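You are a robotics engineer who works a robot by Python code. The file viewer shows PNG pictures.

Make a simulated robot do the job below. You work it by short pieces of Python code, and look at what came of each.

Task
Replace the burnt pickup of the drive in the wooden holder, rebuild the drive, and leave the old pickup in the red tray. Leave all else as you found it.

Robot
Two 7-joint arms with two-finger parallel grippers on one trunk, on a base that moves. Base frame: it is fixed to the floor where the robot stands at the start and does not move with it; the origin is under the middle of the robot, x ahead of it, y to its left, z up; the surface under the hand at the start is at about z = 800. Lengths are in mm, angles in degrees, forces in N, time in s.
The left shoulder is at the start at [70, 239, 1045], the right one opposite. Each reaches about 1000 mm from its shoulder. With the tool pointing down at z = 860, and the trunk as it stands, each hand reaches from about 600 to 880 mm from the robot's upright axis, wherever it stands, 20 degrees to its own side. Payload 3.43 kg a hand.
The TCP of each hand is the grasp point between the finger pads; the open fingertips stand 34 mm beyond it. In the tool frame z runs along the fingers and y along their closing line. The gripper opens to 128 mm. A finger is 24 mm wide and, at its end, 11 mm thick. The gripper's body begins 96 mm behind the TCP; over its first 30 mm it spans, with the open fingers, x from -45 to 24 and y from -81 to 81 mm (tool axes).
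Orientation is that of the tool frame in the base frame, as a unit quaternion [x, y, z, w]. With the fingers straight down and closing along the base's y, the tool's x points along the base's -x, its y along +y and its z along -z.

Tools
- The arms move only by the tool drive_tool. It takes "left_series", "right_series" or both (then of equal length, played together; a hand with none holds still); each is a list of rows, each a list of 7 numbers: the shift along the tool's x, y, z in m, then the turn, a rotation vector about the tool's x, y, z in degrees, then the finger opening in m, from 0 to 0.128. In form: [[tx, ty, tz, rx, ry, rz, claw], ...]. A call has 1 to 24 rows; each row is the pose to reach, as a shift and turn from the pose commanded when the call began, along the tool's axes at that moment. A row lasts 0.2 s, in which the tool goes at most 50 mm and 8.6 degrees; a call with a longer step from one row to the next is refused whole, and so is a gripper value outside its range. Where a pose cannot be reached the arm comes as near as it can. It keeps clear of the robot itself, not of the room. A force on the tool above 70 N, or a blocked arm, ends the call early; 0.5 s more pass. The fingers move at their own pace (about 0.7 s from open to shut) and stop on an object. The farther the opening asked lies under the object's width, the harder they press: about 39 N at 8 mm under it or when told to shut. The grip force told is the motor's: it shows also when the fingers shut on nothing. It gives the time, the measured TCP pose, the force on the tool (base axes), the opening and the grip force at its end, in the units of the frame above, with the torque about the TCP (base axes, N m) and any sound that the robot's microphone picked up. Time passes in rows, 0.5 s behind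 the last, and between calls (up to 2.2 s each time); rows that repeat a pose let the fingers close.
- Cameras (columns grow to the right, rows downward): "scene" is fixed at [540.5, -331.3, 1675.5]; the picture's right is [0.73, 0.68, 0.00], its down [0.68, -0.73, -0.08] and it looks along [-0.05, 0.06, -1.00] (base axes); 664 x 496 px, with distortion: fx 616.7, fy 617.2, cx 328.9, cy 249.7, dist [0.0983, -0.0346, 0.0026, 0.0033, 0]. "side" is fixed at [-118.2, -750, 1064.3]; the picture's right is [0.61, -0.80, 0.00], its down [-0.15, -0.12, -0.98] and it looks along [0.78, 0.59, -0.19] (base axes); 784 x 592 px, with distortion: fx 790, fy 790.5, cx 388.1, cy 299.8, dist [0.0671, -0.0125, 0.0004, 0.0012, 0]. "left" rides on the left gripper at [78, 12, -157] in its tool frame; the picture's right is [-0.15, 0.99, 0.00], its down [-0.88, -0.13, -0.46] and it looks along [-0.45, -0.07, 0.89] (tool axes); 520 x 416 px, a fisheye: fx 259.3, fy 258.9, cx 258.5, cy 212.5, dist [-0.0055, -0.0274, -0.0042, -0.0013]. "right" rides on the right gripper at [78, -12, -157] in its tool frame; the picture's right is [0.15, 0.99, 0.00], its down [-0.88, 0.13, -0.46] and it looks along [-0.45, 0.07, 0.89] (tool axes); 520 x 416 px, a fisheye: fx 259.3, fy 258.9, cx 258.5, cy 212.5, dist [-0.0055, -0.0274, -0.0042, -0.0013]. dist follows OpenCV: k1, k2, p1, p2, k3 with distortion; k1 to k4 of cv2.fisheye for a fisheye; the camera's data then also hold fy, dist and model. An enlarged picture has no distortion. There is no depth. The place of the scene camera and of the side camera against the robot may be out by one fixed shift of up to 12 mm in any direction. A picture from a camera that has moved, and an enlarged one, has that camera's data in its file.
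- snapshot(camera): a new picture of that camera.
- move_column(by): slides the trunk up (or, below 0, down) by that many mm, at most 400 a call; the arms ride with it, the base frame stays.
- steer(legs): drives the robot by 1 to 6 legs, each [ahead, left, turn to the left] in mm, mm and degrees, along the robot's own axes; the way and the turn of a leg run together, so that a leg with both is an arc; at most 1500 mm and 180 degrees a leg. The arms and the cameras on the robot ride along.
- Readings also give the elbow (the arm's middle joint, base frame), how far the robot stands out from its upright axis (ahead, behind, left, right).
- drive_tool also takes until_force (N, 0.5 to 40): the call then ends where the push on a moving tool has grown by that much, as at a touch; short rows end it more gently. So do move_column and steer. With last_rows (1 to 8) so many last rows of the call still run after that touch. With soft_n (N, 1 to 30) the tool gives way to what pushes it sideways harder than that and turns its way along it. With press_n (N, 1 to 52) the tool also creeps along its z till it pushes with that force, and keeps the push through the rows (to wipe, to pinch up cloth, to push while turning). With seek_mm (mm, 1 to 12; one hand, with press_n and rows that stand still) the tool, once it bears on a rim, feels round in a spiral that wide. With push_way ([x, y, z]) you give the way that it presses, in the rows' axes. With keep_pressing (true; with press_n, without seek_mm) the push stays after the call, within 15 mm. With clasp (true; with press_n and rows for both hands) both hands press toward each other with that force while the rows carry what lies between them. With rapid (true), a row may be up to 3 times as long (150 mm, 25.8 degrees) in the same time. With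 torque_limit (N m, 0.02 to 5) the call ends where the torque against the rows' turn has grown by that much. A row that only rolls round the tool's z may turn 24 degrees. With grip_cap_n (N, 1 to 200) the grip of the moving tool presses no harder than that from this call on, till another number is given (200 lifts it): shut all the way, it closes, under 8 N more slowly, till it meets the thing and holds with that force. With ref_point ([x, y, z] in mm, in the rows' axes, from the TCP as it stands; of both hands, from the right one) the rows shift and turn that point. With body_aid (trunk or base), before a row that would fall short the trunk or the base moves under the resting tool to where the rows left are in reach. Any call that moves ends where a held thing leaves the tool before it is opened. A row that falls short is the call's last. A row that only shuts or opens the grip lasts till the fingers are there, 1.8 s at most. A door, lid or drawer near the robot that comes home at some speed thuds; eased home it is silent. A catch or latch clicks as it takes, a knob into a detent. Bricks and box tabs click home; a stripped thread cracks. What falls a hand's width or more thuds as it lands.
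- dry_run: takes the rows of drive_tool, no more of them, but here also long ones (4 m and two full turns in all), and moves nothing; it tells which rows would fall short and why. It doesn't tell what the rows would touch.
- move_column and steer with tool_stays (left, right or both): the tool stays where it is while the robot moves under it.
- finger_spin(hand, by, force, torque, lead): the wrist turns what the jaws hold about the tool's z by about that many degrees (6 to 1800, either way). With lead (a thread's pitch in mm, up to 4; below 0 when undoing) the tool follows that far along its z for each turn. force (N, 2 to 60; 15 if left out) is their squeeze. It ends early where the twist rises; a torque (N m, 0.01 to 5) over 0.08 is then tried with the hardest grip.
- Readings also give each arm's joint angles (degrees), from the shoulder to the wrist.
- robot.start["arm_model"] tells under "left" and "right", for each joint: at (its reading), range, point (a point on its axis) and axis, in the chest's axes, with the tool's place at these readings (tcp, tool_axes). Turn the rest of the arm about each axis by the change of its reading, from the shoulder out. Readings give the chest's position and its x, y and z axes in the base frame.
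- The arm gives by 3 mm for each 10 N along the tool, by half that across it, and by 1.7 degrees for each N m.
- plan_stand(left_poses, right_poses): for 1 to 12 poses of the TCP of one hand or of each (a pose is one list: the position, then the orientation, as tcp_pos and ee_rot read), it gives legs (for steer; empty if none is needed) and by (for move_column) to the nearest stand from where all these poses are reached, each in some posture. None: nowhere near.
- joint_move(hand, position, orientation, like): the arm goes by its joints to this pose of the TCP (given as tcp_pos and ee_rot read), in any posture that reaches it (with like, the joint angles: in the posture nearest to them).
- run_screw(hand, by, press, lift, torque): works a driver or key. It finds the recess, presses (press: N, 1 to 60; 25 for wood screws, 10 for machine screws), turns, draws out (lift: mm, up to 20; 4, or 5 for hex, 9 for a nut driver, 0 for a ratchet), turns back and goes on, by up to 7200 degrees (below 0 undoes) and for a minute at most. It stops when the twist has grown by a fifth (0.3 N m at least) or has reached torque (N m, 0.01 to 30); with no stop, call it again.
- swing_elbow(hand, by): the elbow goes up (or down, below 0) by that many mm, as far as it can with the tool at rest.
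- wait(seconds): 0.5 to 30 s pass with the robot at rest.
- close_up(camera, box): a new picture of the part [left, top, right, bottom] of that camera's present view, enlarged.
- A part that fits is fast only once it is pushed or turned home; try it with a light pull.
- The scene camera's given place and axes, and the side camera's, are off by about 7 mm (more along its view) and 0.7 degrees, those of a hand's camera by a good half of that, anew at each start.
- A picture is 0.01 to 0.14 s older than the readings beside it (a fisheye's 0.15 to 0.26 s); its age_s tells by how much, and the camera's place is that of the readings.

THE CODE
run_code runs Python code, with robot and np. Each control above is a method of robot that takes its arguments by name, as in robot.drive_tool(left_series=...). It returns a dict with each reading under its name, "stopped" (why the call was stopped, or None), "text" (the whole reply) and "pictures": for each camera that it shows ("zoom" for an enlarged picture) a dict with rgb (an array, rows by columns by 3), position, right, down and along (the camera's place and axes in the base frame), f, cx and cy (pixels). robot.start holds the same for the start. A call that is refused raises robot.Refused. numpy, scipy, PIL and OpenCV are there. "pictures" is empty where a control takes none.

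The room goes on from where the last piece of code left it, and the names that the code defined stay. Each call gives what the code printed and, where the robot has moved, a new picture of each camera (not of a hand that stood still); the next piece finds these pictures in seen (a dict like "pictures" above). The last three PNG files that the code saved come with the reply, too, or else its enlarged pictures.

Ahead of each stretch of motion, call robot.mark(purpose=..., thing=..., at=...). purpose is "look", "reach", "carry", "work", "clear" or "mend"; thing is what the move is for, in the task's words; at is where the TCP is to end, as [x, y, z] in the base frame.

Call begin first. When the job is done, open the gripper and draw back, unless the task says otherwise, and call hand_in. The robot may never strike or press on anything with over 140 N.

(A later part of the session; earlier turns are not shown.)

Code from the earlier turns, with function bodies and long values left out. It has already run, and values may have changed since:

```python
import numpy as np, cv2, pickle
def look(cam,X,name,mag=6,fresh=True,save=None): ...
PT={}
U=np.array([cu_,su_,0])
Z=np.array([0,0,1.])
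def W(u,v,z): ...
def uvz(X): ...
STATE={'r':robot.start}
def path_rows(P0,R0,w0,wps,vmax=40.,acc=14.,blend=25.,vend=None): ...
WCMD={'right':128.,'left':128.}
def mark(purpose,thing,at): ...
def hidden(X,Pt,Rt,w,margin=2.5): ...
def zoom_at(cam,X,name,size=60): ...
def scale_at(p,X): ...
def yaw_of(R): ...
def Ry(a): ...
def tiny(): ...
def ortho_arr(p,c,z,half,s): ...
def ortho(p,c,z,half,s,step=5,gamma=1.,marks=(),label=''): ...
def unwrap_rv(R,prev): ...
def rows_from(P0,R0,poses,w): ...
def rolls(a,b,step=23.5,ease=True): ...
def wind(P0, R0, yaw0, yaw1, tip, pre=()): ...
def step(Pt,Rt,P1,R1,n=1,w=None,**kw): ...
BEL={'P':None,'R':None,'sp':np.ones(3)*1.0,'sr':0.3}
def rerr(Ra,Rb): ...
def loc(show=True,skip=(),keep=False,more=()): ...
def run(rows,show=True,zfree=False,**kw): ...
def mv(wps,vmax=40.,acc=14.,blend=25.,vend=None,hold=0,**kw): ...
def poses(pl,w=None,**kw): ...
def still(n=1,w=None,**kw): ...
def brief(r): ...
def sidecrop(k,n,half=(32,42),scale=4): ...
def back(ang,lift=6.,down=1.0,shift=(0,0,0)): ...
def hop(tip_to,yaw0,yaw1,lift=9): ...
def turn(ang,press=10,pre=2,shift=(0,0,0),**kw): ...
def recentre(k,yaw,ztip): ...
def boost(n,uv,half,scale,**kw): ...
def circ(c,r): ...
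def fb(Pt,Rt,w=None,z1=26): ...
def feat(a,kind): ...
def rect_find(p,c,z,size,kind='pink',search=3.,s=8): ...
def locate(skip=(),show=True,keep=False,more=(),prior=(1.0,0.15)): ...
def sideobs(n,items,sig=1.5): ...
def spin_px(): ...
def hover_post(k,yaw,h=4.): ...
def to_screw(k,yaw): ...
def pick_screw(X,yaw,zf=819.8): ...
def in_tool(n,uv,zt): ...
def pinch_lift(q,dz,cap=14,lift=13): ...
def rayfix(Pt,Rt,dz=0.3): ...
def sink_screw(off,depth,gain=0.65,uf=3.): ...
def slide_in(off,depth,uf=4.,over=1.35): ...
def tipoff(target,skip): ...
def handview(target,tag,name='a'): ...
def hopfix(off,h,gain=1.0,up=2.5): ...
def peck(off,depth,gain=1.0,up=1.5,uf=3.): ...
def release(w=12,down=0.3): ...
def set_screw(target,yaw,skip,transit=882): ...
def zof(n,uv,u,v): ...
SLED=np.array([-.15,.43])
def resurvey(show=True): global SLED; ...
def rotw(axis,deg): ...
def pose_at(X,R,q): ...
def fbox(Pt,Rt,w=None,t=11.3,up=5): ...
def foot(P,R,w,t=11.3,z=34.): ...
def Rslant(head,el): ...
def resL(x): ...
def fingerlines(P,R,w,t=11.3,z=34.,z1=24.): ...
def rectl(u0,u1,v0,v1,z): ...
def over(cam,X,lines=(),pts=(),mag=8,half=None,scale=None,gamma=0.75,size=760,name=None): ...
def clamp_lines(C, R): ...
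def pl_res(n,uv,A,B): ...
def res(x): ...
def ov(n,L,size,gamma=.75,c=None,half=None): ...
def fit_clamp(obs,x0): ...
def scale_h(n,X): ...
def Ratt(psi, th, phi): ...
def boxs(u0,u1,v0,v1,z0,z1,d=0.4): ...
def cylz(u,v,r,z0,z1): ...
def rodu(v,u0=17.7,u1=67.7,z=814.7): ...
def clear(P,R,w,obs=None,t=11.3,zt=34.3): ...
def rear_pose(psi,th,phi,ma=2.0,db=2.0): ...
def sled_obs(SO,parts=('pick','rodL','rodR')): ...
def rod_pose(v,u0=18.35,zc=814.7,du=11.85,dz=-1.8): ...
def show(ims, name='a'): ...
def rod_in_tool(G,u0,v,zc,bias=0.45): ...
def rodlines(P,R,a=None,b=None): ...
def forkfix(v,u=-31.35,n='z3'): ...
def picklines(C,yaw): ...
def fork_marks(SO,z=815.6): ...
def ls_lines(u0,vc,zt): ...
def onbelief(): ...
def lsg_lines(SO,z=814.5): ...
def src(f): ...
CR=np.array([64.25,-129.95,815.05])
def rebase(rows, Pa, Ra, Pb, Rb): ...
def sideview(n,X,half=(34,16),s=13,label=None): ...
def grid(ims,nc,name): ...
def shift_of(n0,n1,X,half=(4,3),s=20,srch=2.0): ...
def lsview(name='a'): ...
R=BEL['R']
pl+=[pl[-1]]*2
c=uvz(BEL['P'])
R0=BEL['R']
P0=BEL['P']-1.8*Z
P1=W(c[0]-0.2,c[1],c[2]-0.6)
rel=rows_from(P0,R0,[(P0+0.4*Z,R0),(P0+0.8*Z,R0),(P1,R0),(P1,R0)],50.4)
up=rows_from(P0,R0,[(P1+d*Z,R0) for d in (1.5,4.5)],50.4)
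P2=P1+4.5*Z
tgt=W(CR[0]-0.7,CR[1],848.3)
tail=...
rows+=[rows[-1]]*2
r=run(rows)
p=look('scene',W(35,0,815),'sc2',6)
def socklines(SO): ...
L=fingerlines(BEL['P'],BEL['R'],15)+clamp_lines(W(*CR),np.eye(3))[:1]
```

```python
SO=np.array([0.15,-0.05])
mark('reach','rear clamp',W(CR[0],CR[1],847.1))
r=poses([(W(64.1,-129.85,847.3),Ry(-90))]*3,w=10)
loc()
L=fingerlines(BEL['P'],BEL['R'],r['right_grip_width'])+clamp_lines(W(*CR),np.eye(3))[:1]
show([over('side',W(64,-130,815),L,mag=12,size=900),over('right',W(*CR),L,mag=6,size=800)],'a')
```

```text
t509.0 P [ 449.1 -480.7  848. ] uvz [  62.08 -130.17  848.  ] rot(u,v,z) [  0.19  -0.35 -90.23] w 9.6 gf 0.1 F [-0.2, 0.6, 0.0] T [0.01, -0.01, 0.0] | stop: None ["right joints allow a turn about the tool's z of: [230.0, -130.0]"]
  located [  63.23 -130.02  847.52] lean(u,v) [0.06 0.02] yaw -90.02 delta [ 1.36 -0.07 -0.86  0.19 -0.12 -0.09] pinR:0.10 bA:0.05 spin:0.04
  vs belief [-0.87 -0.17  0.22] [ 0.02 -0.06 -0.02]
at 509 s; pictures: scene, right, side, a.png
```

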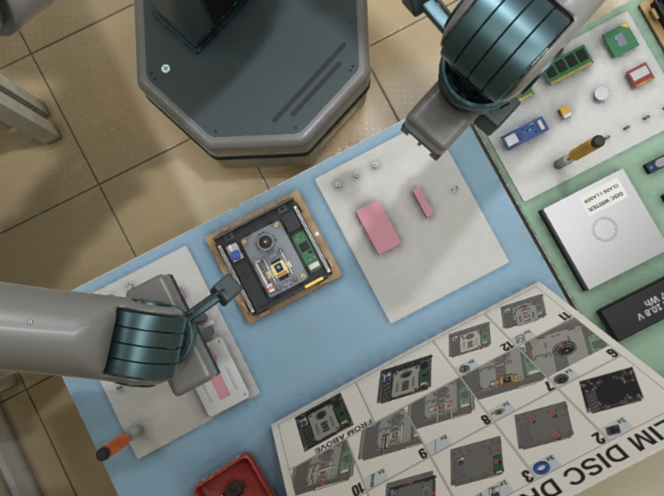

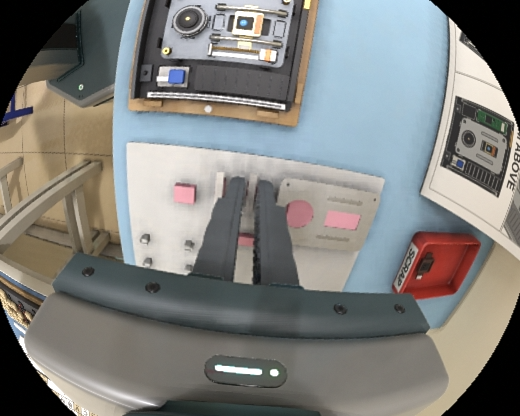

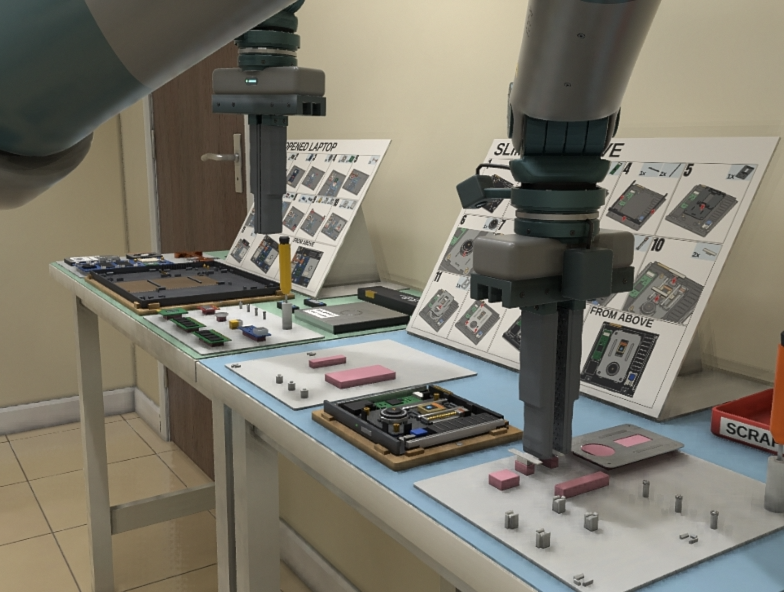

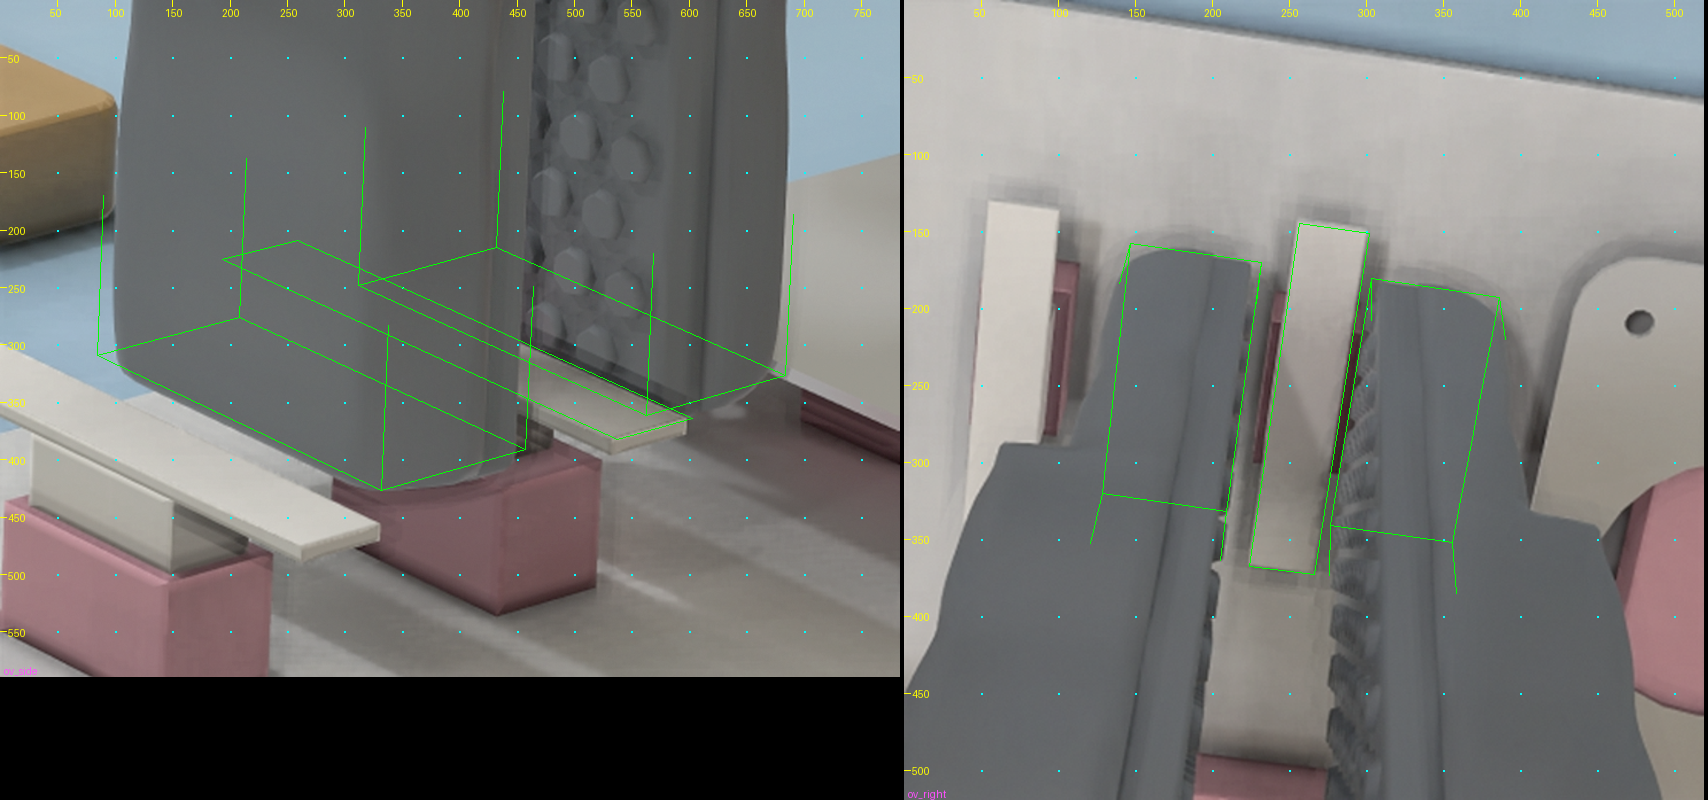

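```python
R=Ry(-90); Pg=W(63.95,-129.85,847.2)
mark('reach','rear clamp',Pg)
rows=rows_from(BEL['P'],BEL['R'],[(Pg,R)]*3,10)+rows_from(BEL['P'],BEL['R'],[(Pg,R)]*4,2)
r=run(rows,grip_cap_n=16)
loc()
L=fingerlines(BEL['P'],BEL['R'],r['right_grip_width'])+clamp_lines(W(*CR),np.eye(3))[:1]
show([over('side',W(64,-130,815),L,mag=12,size=900),over('right',W(*CR),L,mag=6,size=800)],'a')
```

```text
t510.7 P [ 450.2 -481.9  847. ] uvz [  63.53 -130.92  847.  ] rot(u,v,z) [  0.25   0.04 -90.23] w 5.4 gf 17.3 F [0.2, 0.3, -0.2] T [0.02, 0.0, 0.0] | stop: None ["right joints allow a turn about the tool's z of: [230.0, -130.0]"]
  located [  64.33 -129.97  847.12] lean(u,v) [0.06 0.04] yaw -90.13 delta [ 1.18  0.15 -1.06  0.05 -0.08 -0.07] pinR:0.08 bA:0.06 spin:0.10
  vs belief [ 0.38 -0.12 -0.08] [ 0.04 -0.06 -0.13]
at 511 s; pictures: scene, right, side, a.png
```

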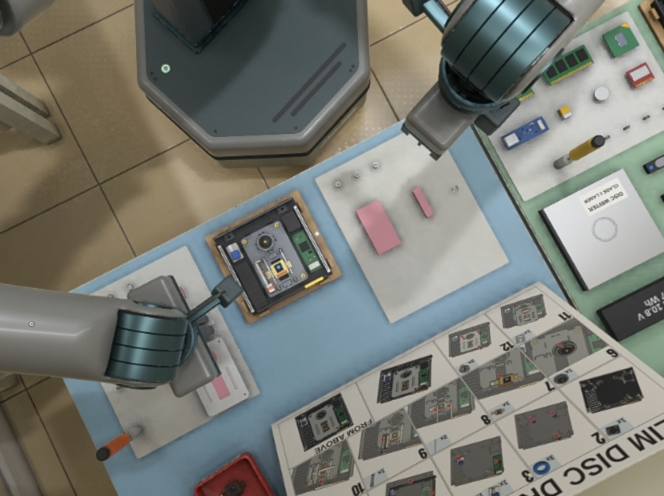

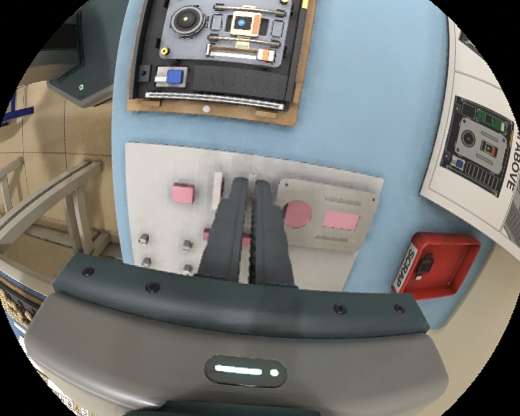

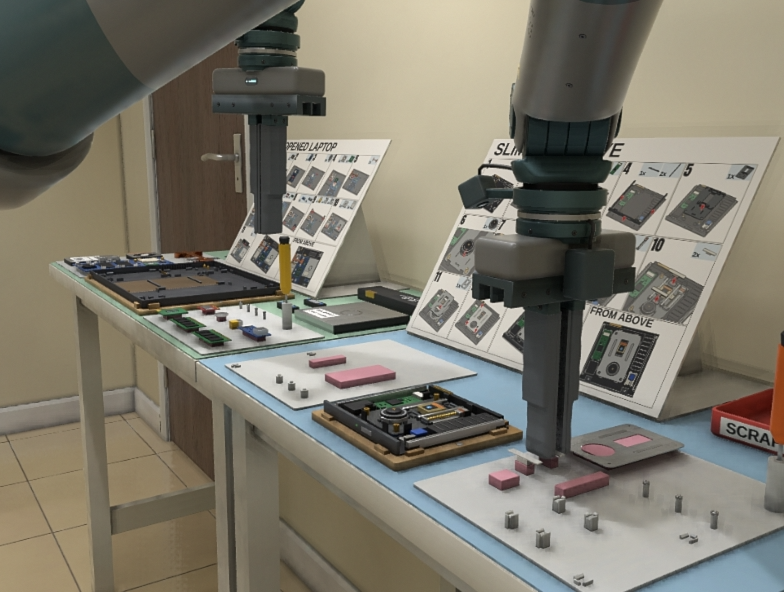

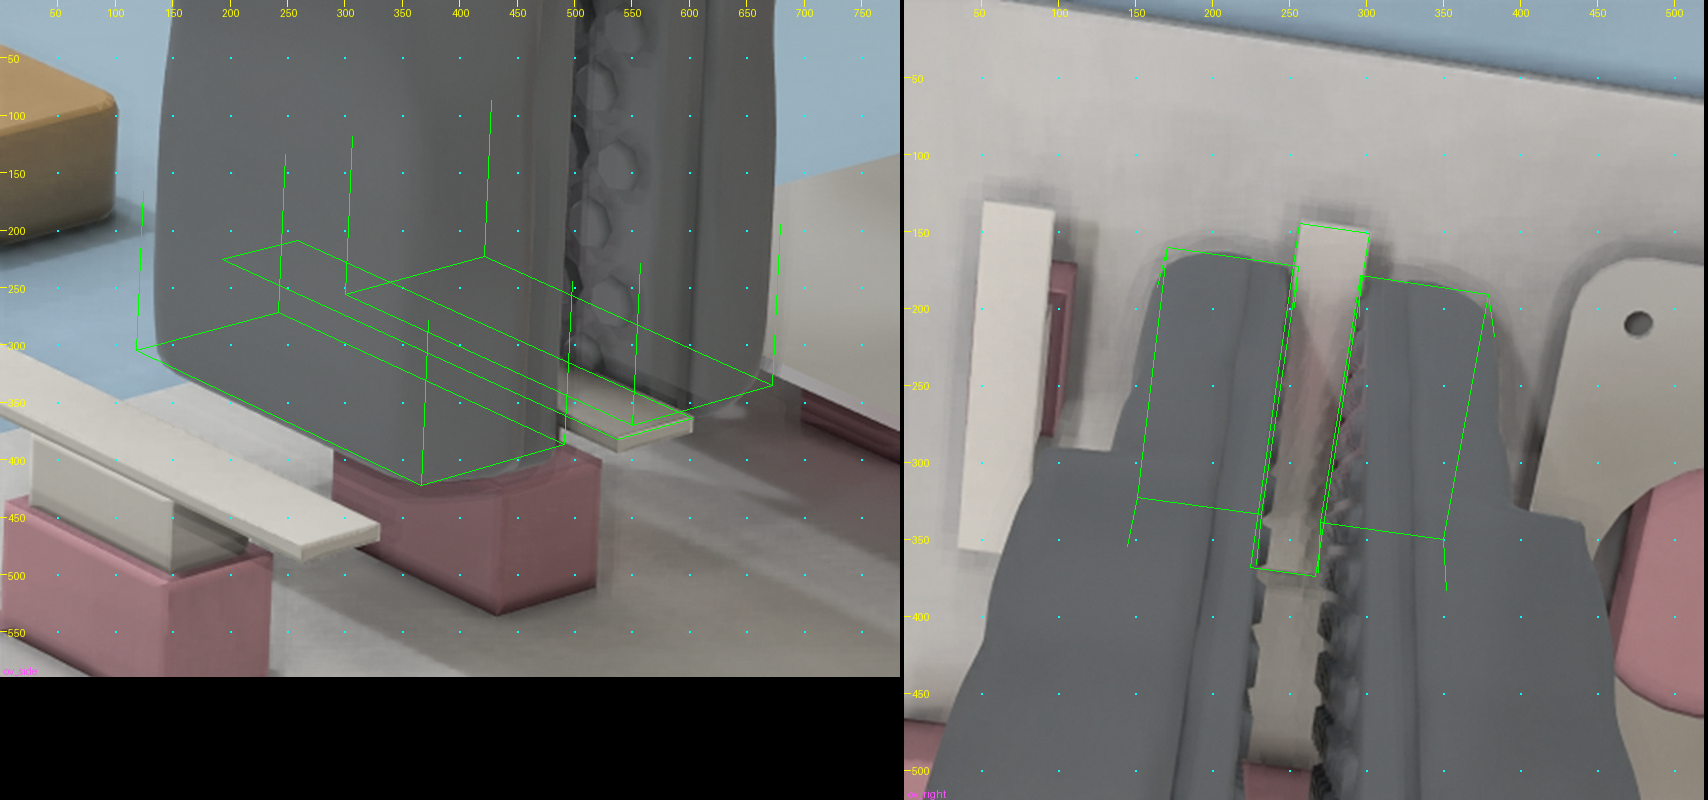

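```python
CLT=BEL['R'].T@(W(64.3,-129.8,815.05)-BEL['P']); print(CLT)
R=Ry(-90); SK=W(65+SO[0],SO[1],817.1); Tc=SK-R@CLT; print(uvz(Tc))
mark('carry','rear clamp',Tc+2.5*Z)
r=mv([(BEL['P']+22*Z,R,2),(Tc+22*Z,R,2),(Tc+6.5*Z,R,2)],vmax=26,acc=7,blend=14,vend=3,hold=3)
loc()
def clview(name='a',mag=12):
    C=BEL['P']+BEL['R']@CLT; print('clamp top',uvz(C))
    L=fingerlines(BEL['P'],BEL['R'],STATE['r']['right_grip_width'])+clamp_lines(C,np.eye(3))
    S=[[W(a,b,814.6) for a,b in l] for l in socklines(SO)]
    show([over('side',C-2*Z,L,mag=mag,size=1000),over('right',C-2*Z,L[-7:-6]+S,mag=6,size=860)],name)
clview()
```

```text
[ 0.15 -0.07 32.07]
[ 65.22  -0.2  849.17]
t513.4 P [ 496.6 -360.4  856.2] uvz [ 65.28  -0.88 856.2 ] rot(u,v,z) [  0.     0.   -89.82] w 5.4 gf 17.1 F [0.3, 0.1, 0.6] T [0.01, 0.02, -0.01] | stop: None ["right joints allow a turn about the tool's z of: [200.0, -150.0]"]
  located [ 64.91  -1.29 856.69] lean(u,v) [-0.03  0.05] yaw -89.80 delta [ 0.31  0.21 -2.36  0.05 -0.16  0.08] w1:0.03 w2:0.02 w3:0.03 bC:0.04 pinL:0.07 bA:0.07 bB:0.07 spin:0.12 con:0.08
  vs belief [-0.31 -1.09  1.01] [0.05 0.03 0.2 ]
clamp top [ 64.82  -1.11 824.61]
at 513 s; pictures: scene, right, side, a.png
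```

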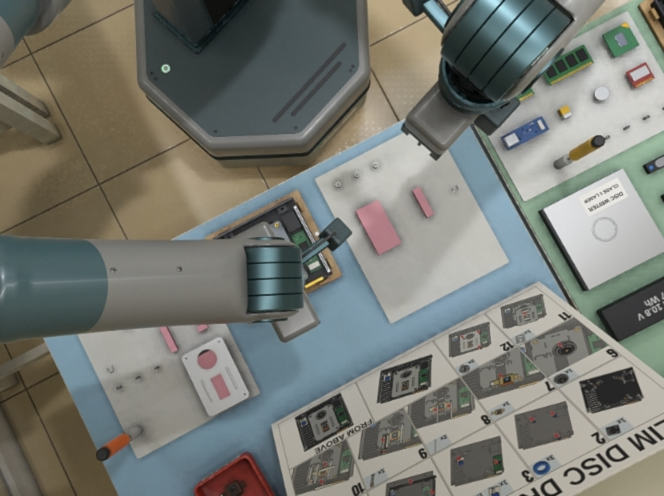

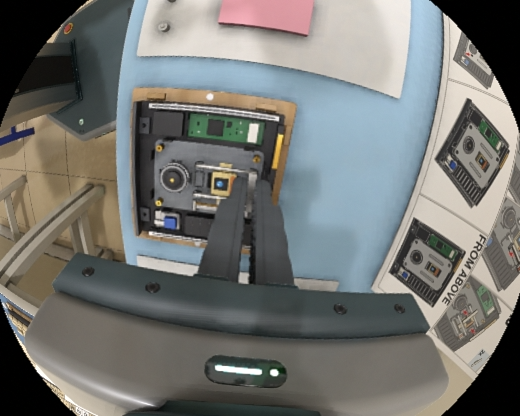

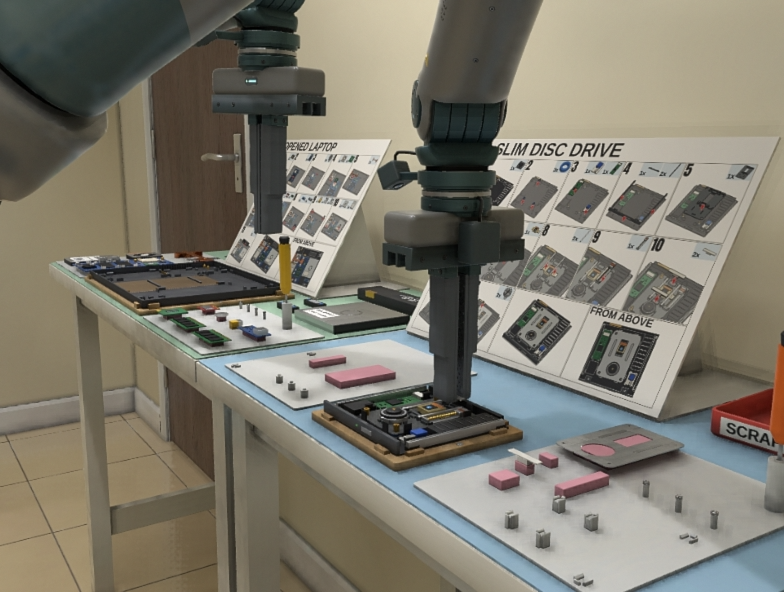

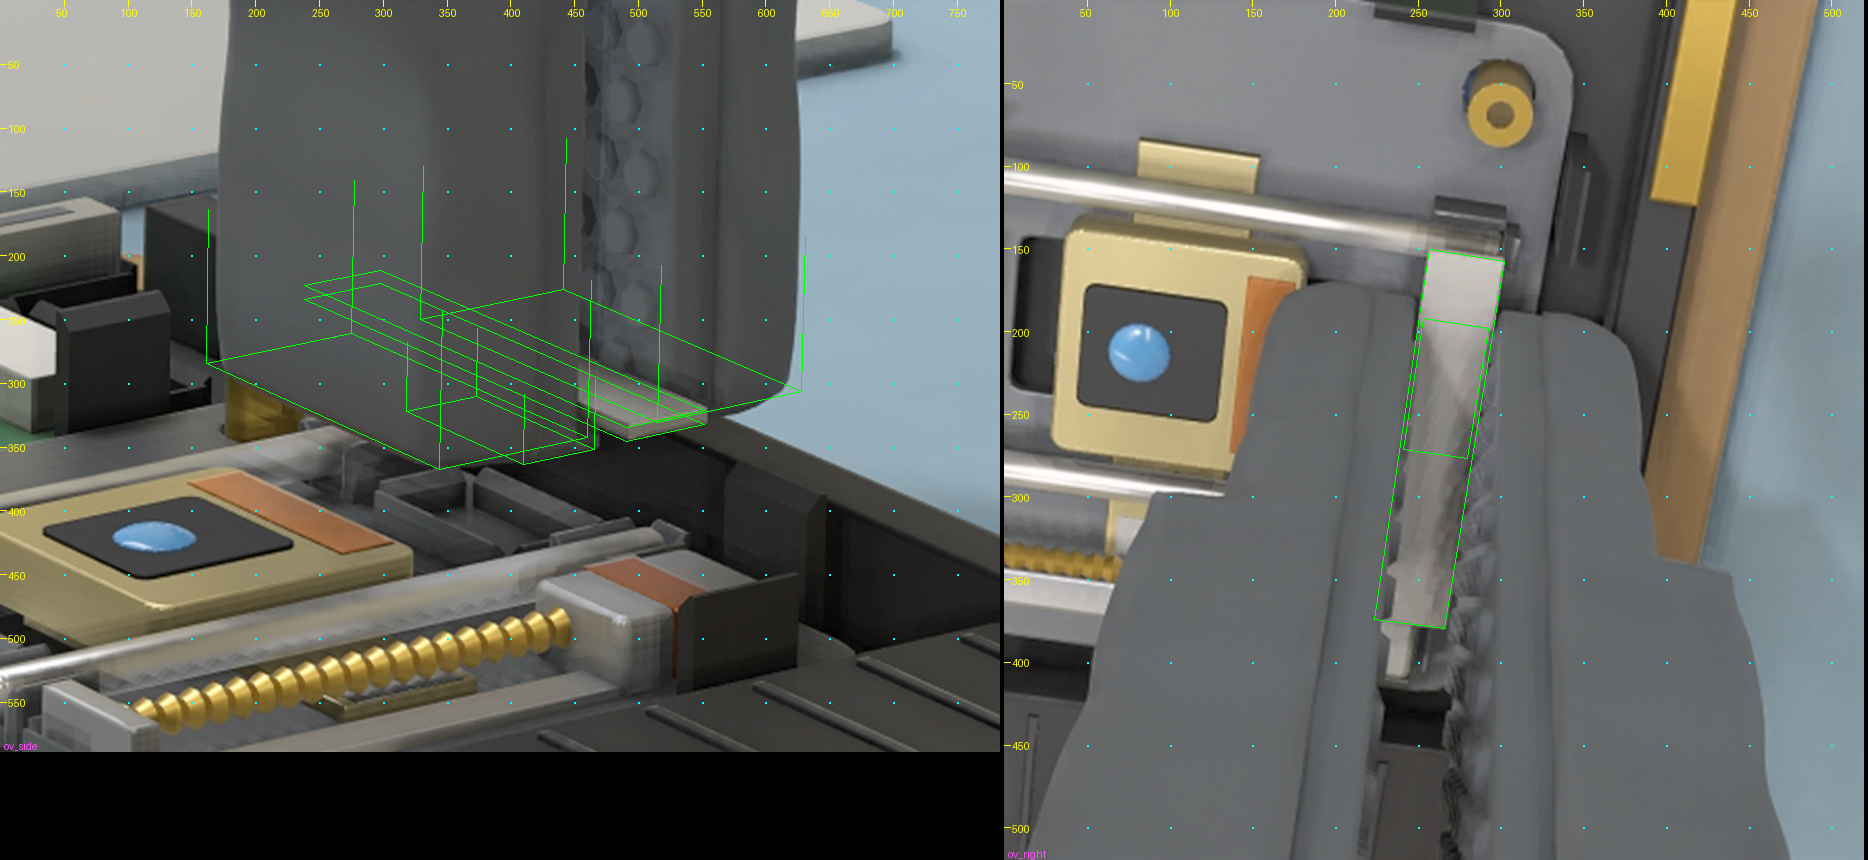

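```python
R=Ry(-90); b=W(65.15+0.07,-0.25,0)
mark('carry','rear clamp',b+851.5*Z)
pl=[(b+z*Z,R) for z in (855.6,854.2,853.0,852.1,851.5)]; pl+=[pl[-1]]*2
r=poses(pl,until_force=2.5)
loc(); clview()
```

```text
t515.2 P [ 497.  -360.7  852.4] uvz [ 65.76  -1.02 852.4 ] rot(u,v,z) [ -0.02   0.13 -89.82] w 5.4 gf 17.0 F [-0.6, -0.3, 0.6] T [0.04, -0.01, -0.01] | stop: stopped in row 6 (right hand): the force on the tool changed by as much as was asked; the commanded pose now lies on the row's line, as far along as the tool got ["right joints allow a turn about the tool's z of: [200.0, -150.0]", "stopped in row 6 (right hand): the force on the tool changed by as much as was asked; the commanded pose now lies on the row's line, as far along as the tool got"]
  located [ 64.88  -0.29 852.1 ] lean(u,v) [-0.04  0.07] yaw -89.83 delta [ 1.14  1.31 -2.28 -0.01 -0.2   0.1 ] w1:0.06 w2:0.04 w3:0.03 bC:0.03 pinL:0.15 bA:0.13 bB:0.08 spin:0.11 con:0.08
  vs belief [-0.34 -0.04 -0.3 ] [0.07 0.04 0.17]
clamp top [ 64.79  -0.1  820.03]
at 515 s; pictures: scene, right, side, a.png
```

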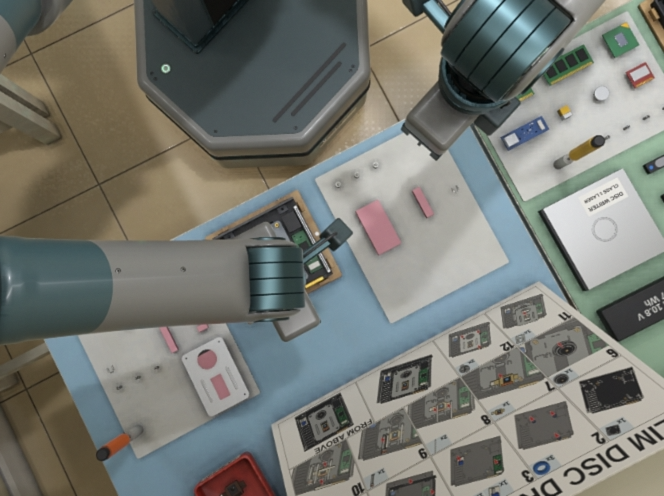

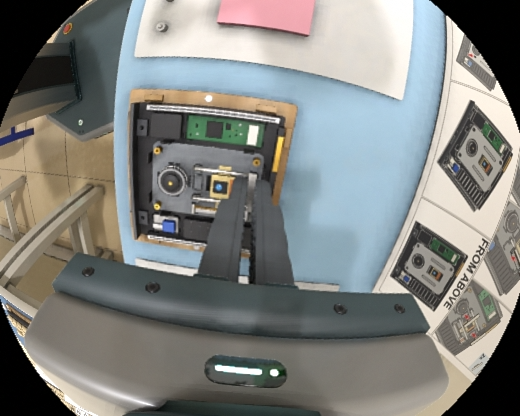

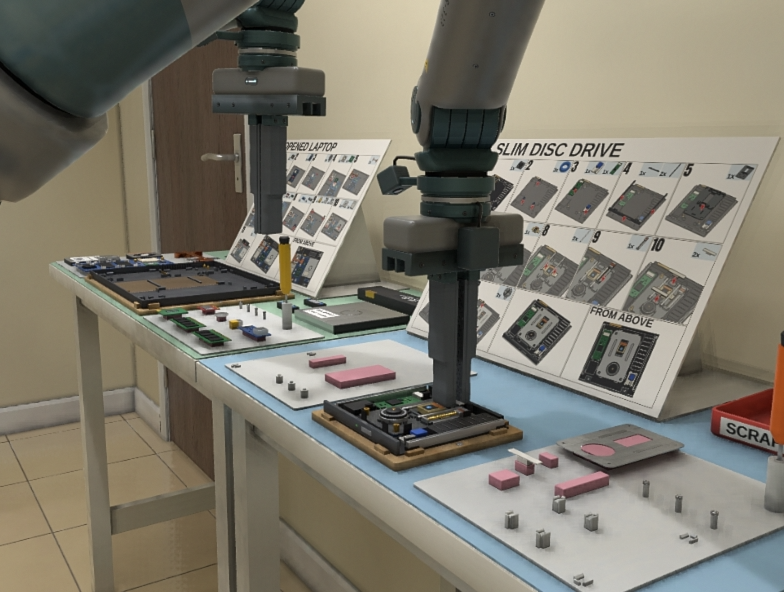

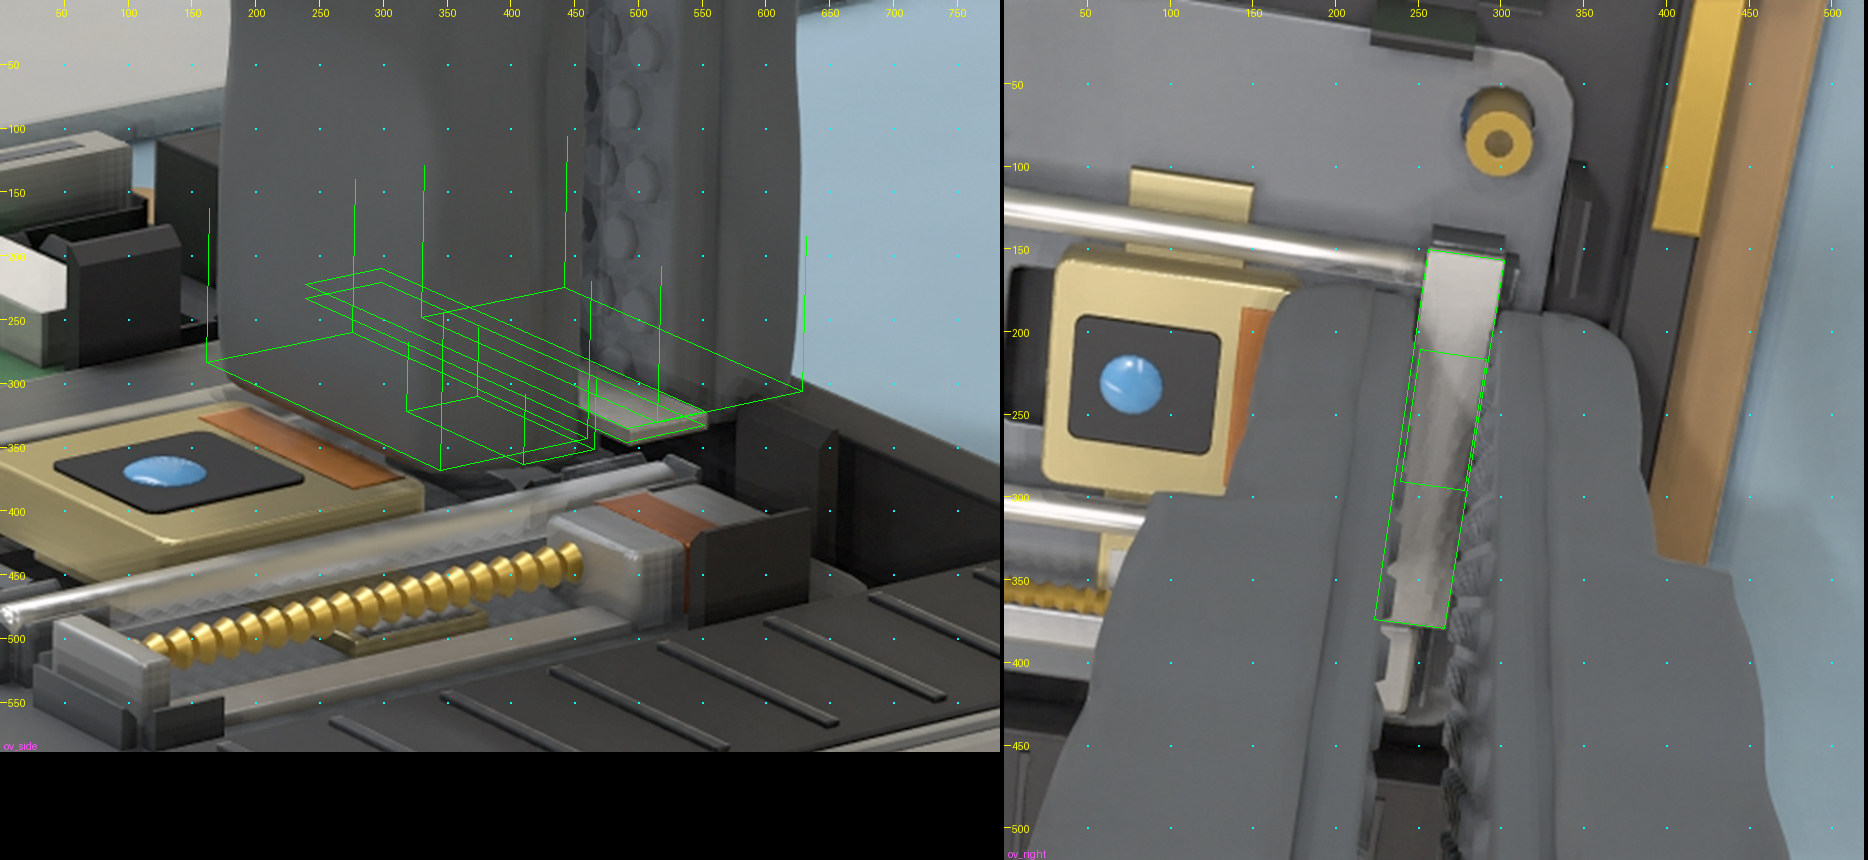

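```python
R=BEL['R']; P=BEL['P']+0.35*U-0.2*Z
mark('carry','rear clamp',P)
rows=rows_from(BEL['P'],R,[(P,R)]*3,2)+rows_from(BEL['P'],R,[(P,R)]*3,10)+rows_from(BEL['P'],R,[(P+1.5*Z,R),(P+3.5*Z,R),(P+3.5*Z,R),(P+3.5*Z,R)],10)
r=run(rows)
loc()
def clview2(u,zt,name='a',mag=12):
    C=W(u+SO[0],SO[1],zt); L=clamp_lines(C,np.eye(3))
    show([over('side',C-2*Z,L[:2]+fingerlines(BEL['P'],BEL['R'],STATE['r']['right_grip_width']),mag=mag,size=1000),over('right',C-2*Z,L[:1],mag=6,size=860)],name)
clview2(65,818.2)
```

```text
t517.5 P [ 496.8 -360.6  854.5] uvz [ 65.53  -0.99 854.5 ] rot(u,v,z) [ -0.02   0.13 -89.82] w 10.3 gf 0.1 F [-1.0, -0.7, -0.1] T [-0.03, -0.01, -0.03] | stop: None ["right joints allow a turn about the tool's z of: [200.0, -150.0]"]
  located [ 65.94  -0.66 855.18] lean(u,v) [-0.01  0.11] yaw -89.67 delta [ 0.46  0.63 -0.34 -0.07 -0.14 -0.1 ] w1:0.14 w2:0.11 w3:0.11 bC:0.01 pinL:0.47 bA:0.27 bB:0.17 spin:0.25 con:0.08
  vs belief [ 0.71 -0.37 -0.22] [ 0.04 -0.02  0.16]
at 518 s; pictures: scene, right, side, a.png
```

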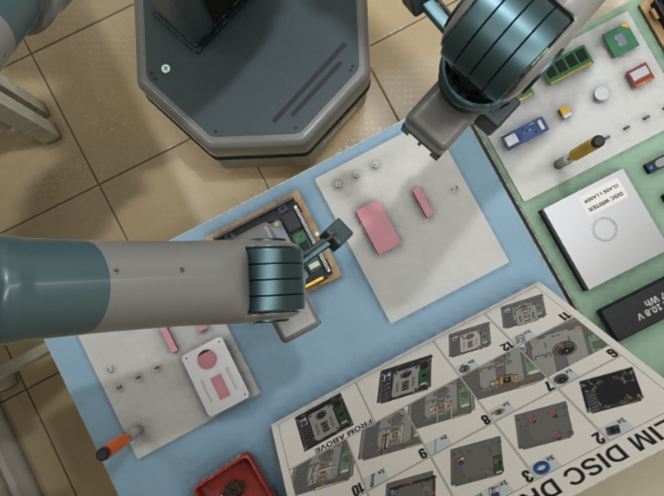

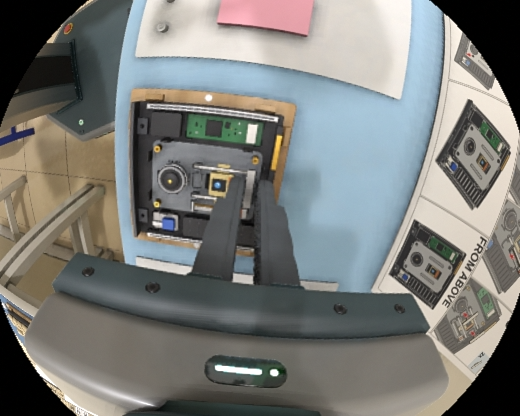

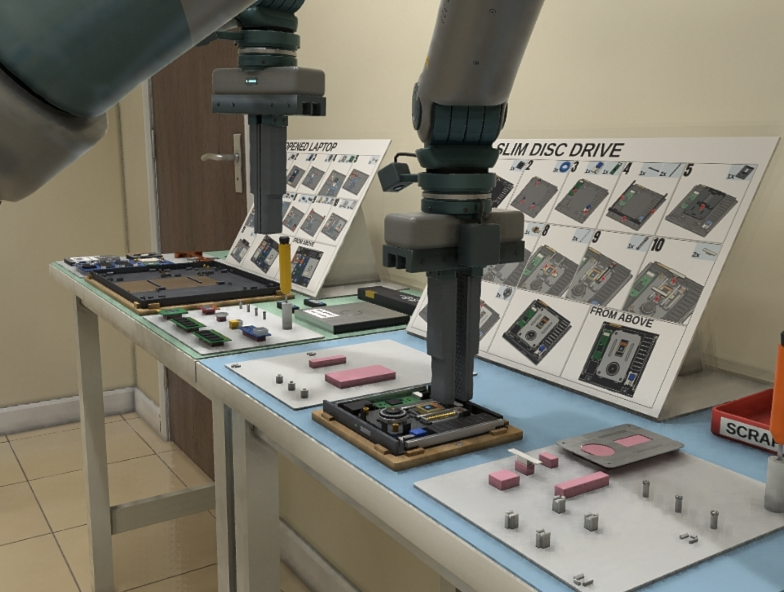

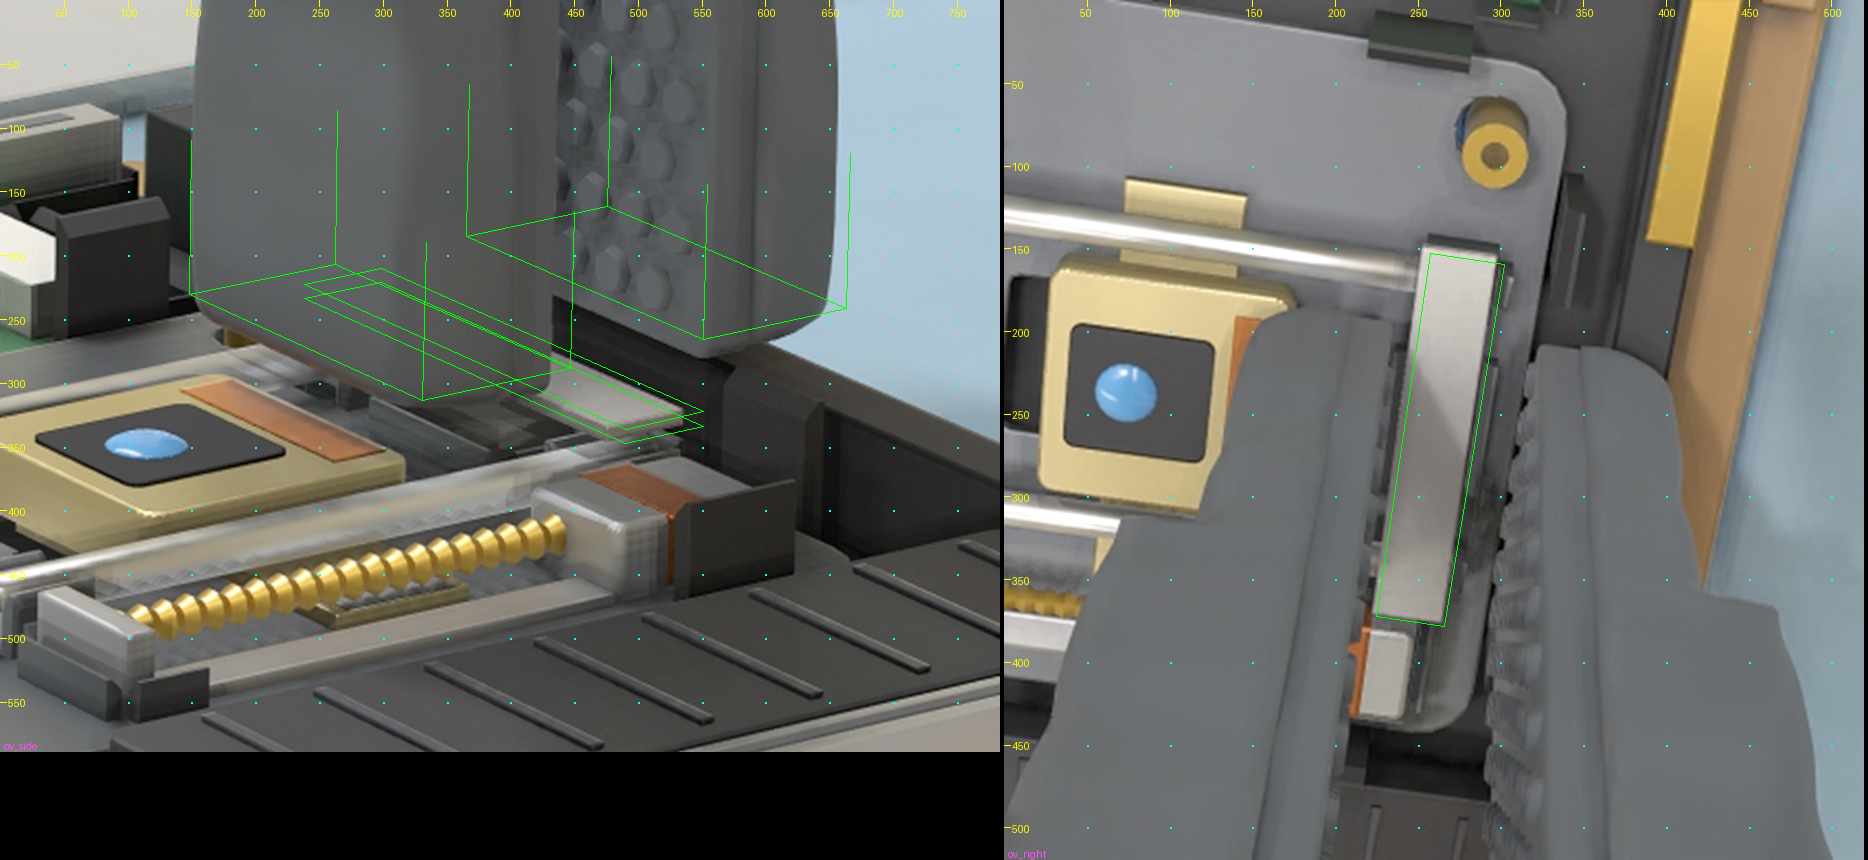

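```python
look('side',W(55,-5,815),'now2',6)
for k,X,h in [('bossA',W(-14,-25,817),(4,2.5)),('spindle',W(0,0,822),(5,2)),('guide',W(19,-28,813.5),(4,1.2)),('ls motor',W(56,-23,816),(4,1.6)),('tab',W(61,-32,818),(4,2)),('pick',W(38,0,816),(4,2))]:
    print(k,shift_of('now','now2',X,h))
look('side',W(63,-6,816),'now3',14)
grid([sideview(n,W(63,-6,816),(15,8),31) for n in ['d43','now3']],2,'a')
p=look('right',W(62,0,817),'hr',6)
show([ortho(p,(60,0),z,(14,28),16,step=5,gamma=.75) for z in (818.2,815.2)],'b')
```

```text
bossA (np.float64(-0.75), np.float64(0.05), 0.99)
spindle (np.float64(-0.75), np.float64(0.05), 0.96)
guide (np.float64(-0.7), np.float64(-0.0), 0.94)
ls motor (np.float64(-0.75), np.float64(-0.1), 0.9)
tab (np.float64(-0.75), np.float64(-0.05), 0.91)
pick (np.float64(-1.0), np.float64(-0.05), 0.94)
at 518 s; pictures: a.png, b.png
```

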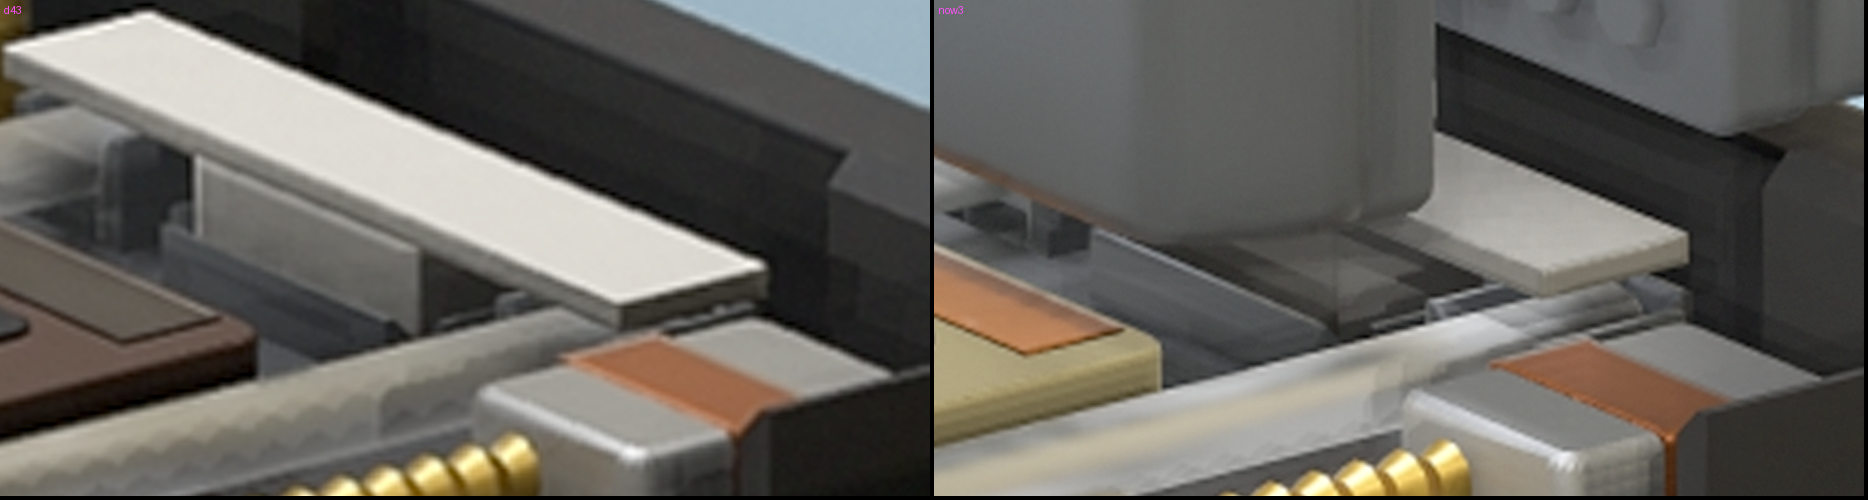

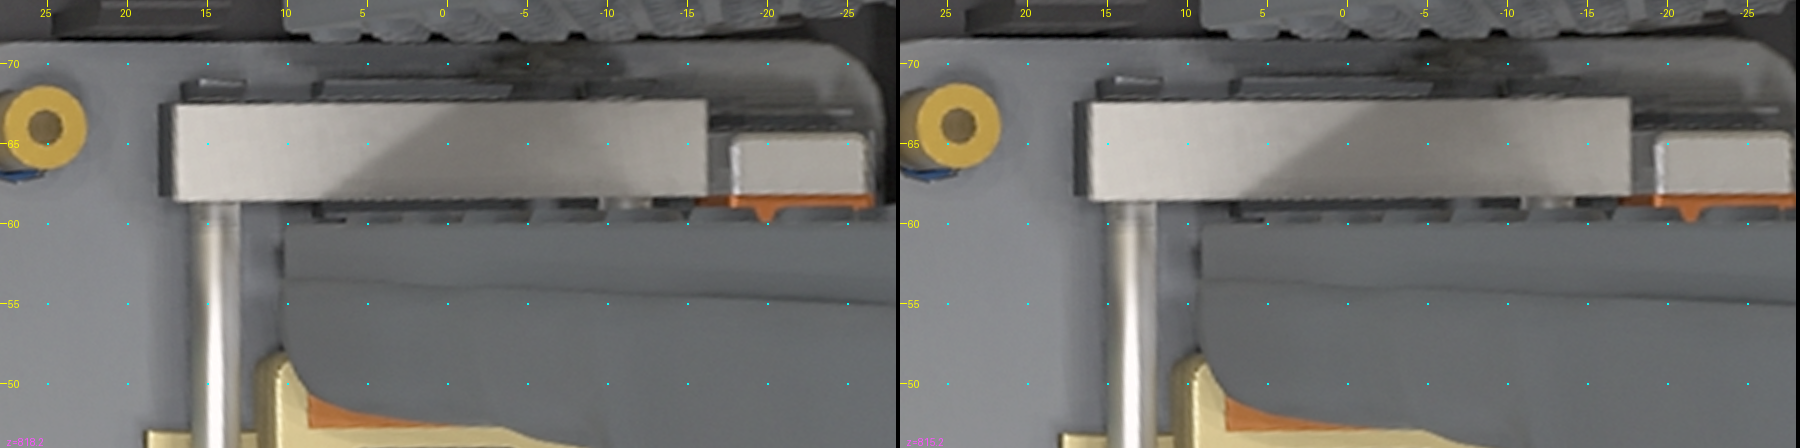

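```python
R=Ry(-90); b=W(64.3,-0.2,0)
mark('work','rear clamp',b+851.4*Z)
pl=[(b+z*Z,R) for z in (855.4,855.2,854.6,853.6,852.7,851.9,851.1,850.3,849.6,849.0)]; pl+=[pl[-1]]*2
r=poses(pl,w=0,until_force=9)
loc()
look('side',W(63,-6,816),'now3',14)
grid([sideview(n,W(63,-6,816),(15,8),31) for n in ['d43','now3']],2,'a')
```

```text
t520.1 P [ 495.7 -358.5  850.3] uvz [ 63.78   0.6  850.3 ] rot(u,v,z) [  0.27  -0.08 -90.23] w 0.1 gf 17.5 F [-1.2, -0.2, 5.9] T [0.07, -0.01, -0.01] | stop: None ["right joints allow a turn about the tool's z of: [200.0, -150.0]", 'heard: snap']
  located [ 64.    -0.23 851.07] lean(u,v) [0.   0.06] yaw -90.00 delta [-0.    0.98 -0.97  0.19 -0.19 -0.1 ] w1:0.08 w2:0.15 w3:0.12 bC:0.17 pinL:0.57 bA:0.11 bB:0.10 spin:0.71 con:0.18
  vs belief [-0.3  -0.03  2.07] [ 0.06 -0.    0.  ]
at 520 s; pictures: scene, right, side, a.png
```

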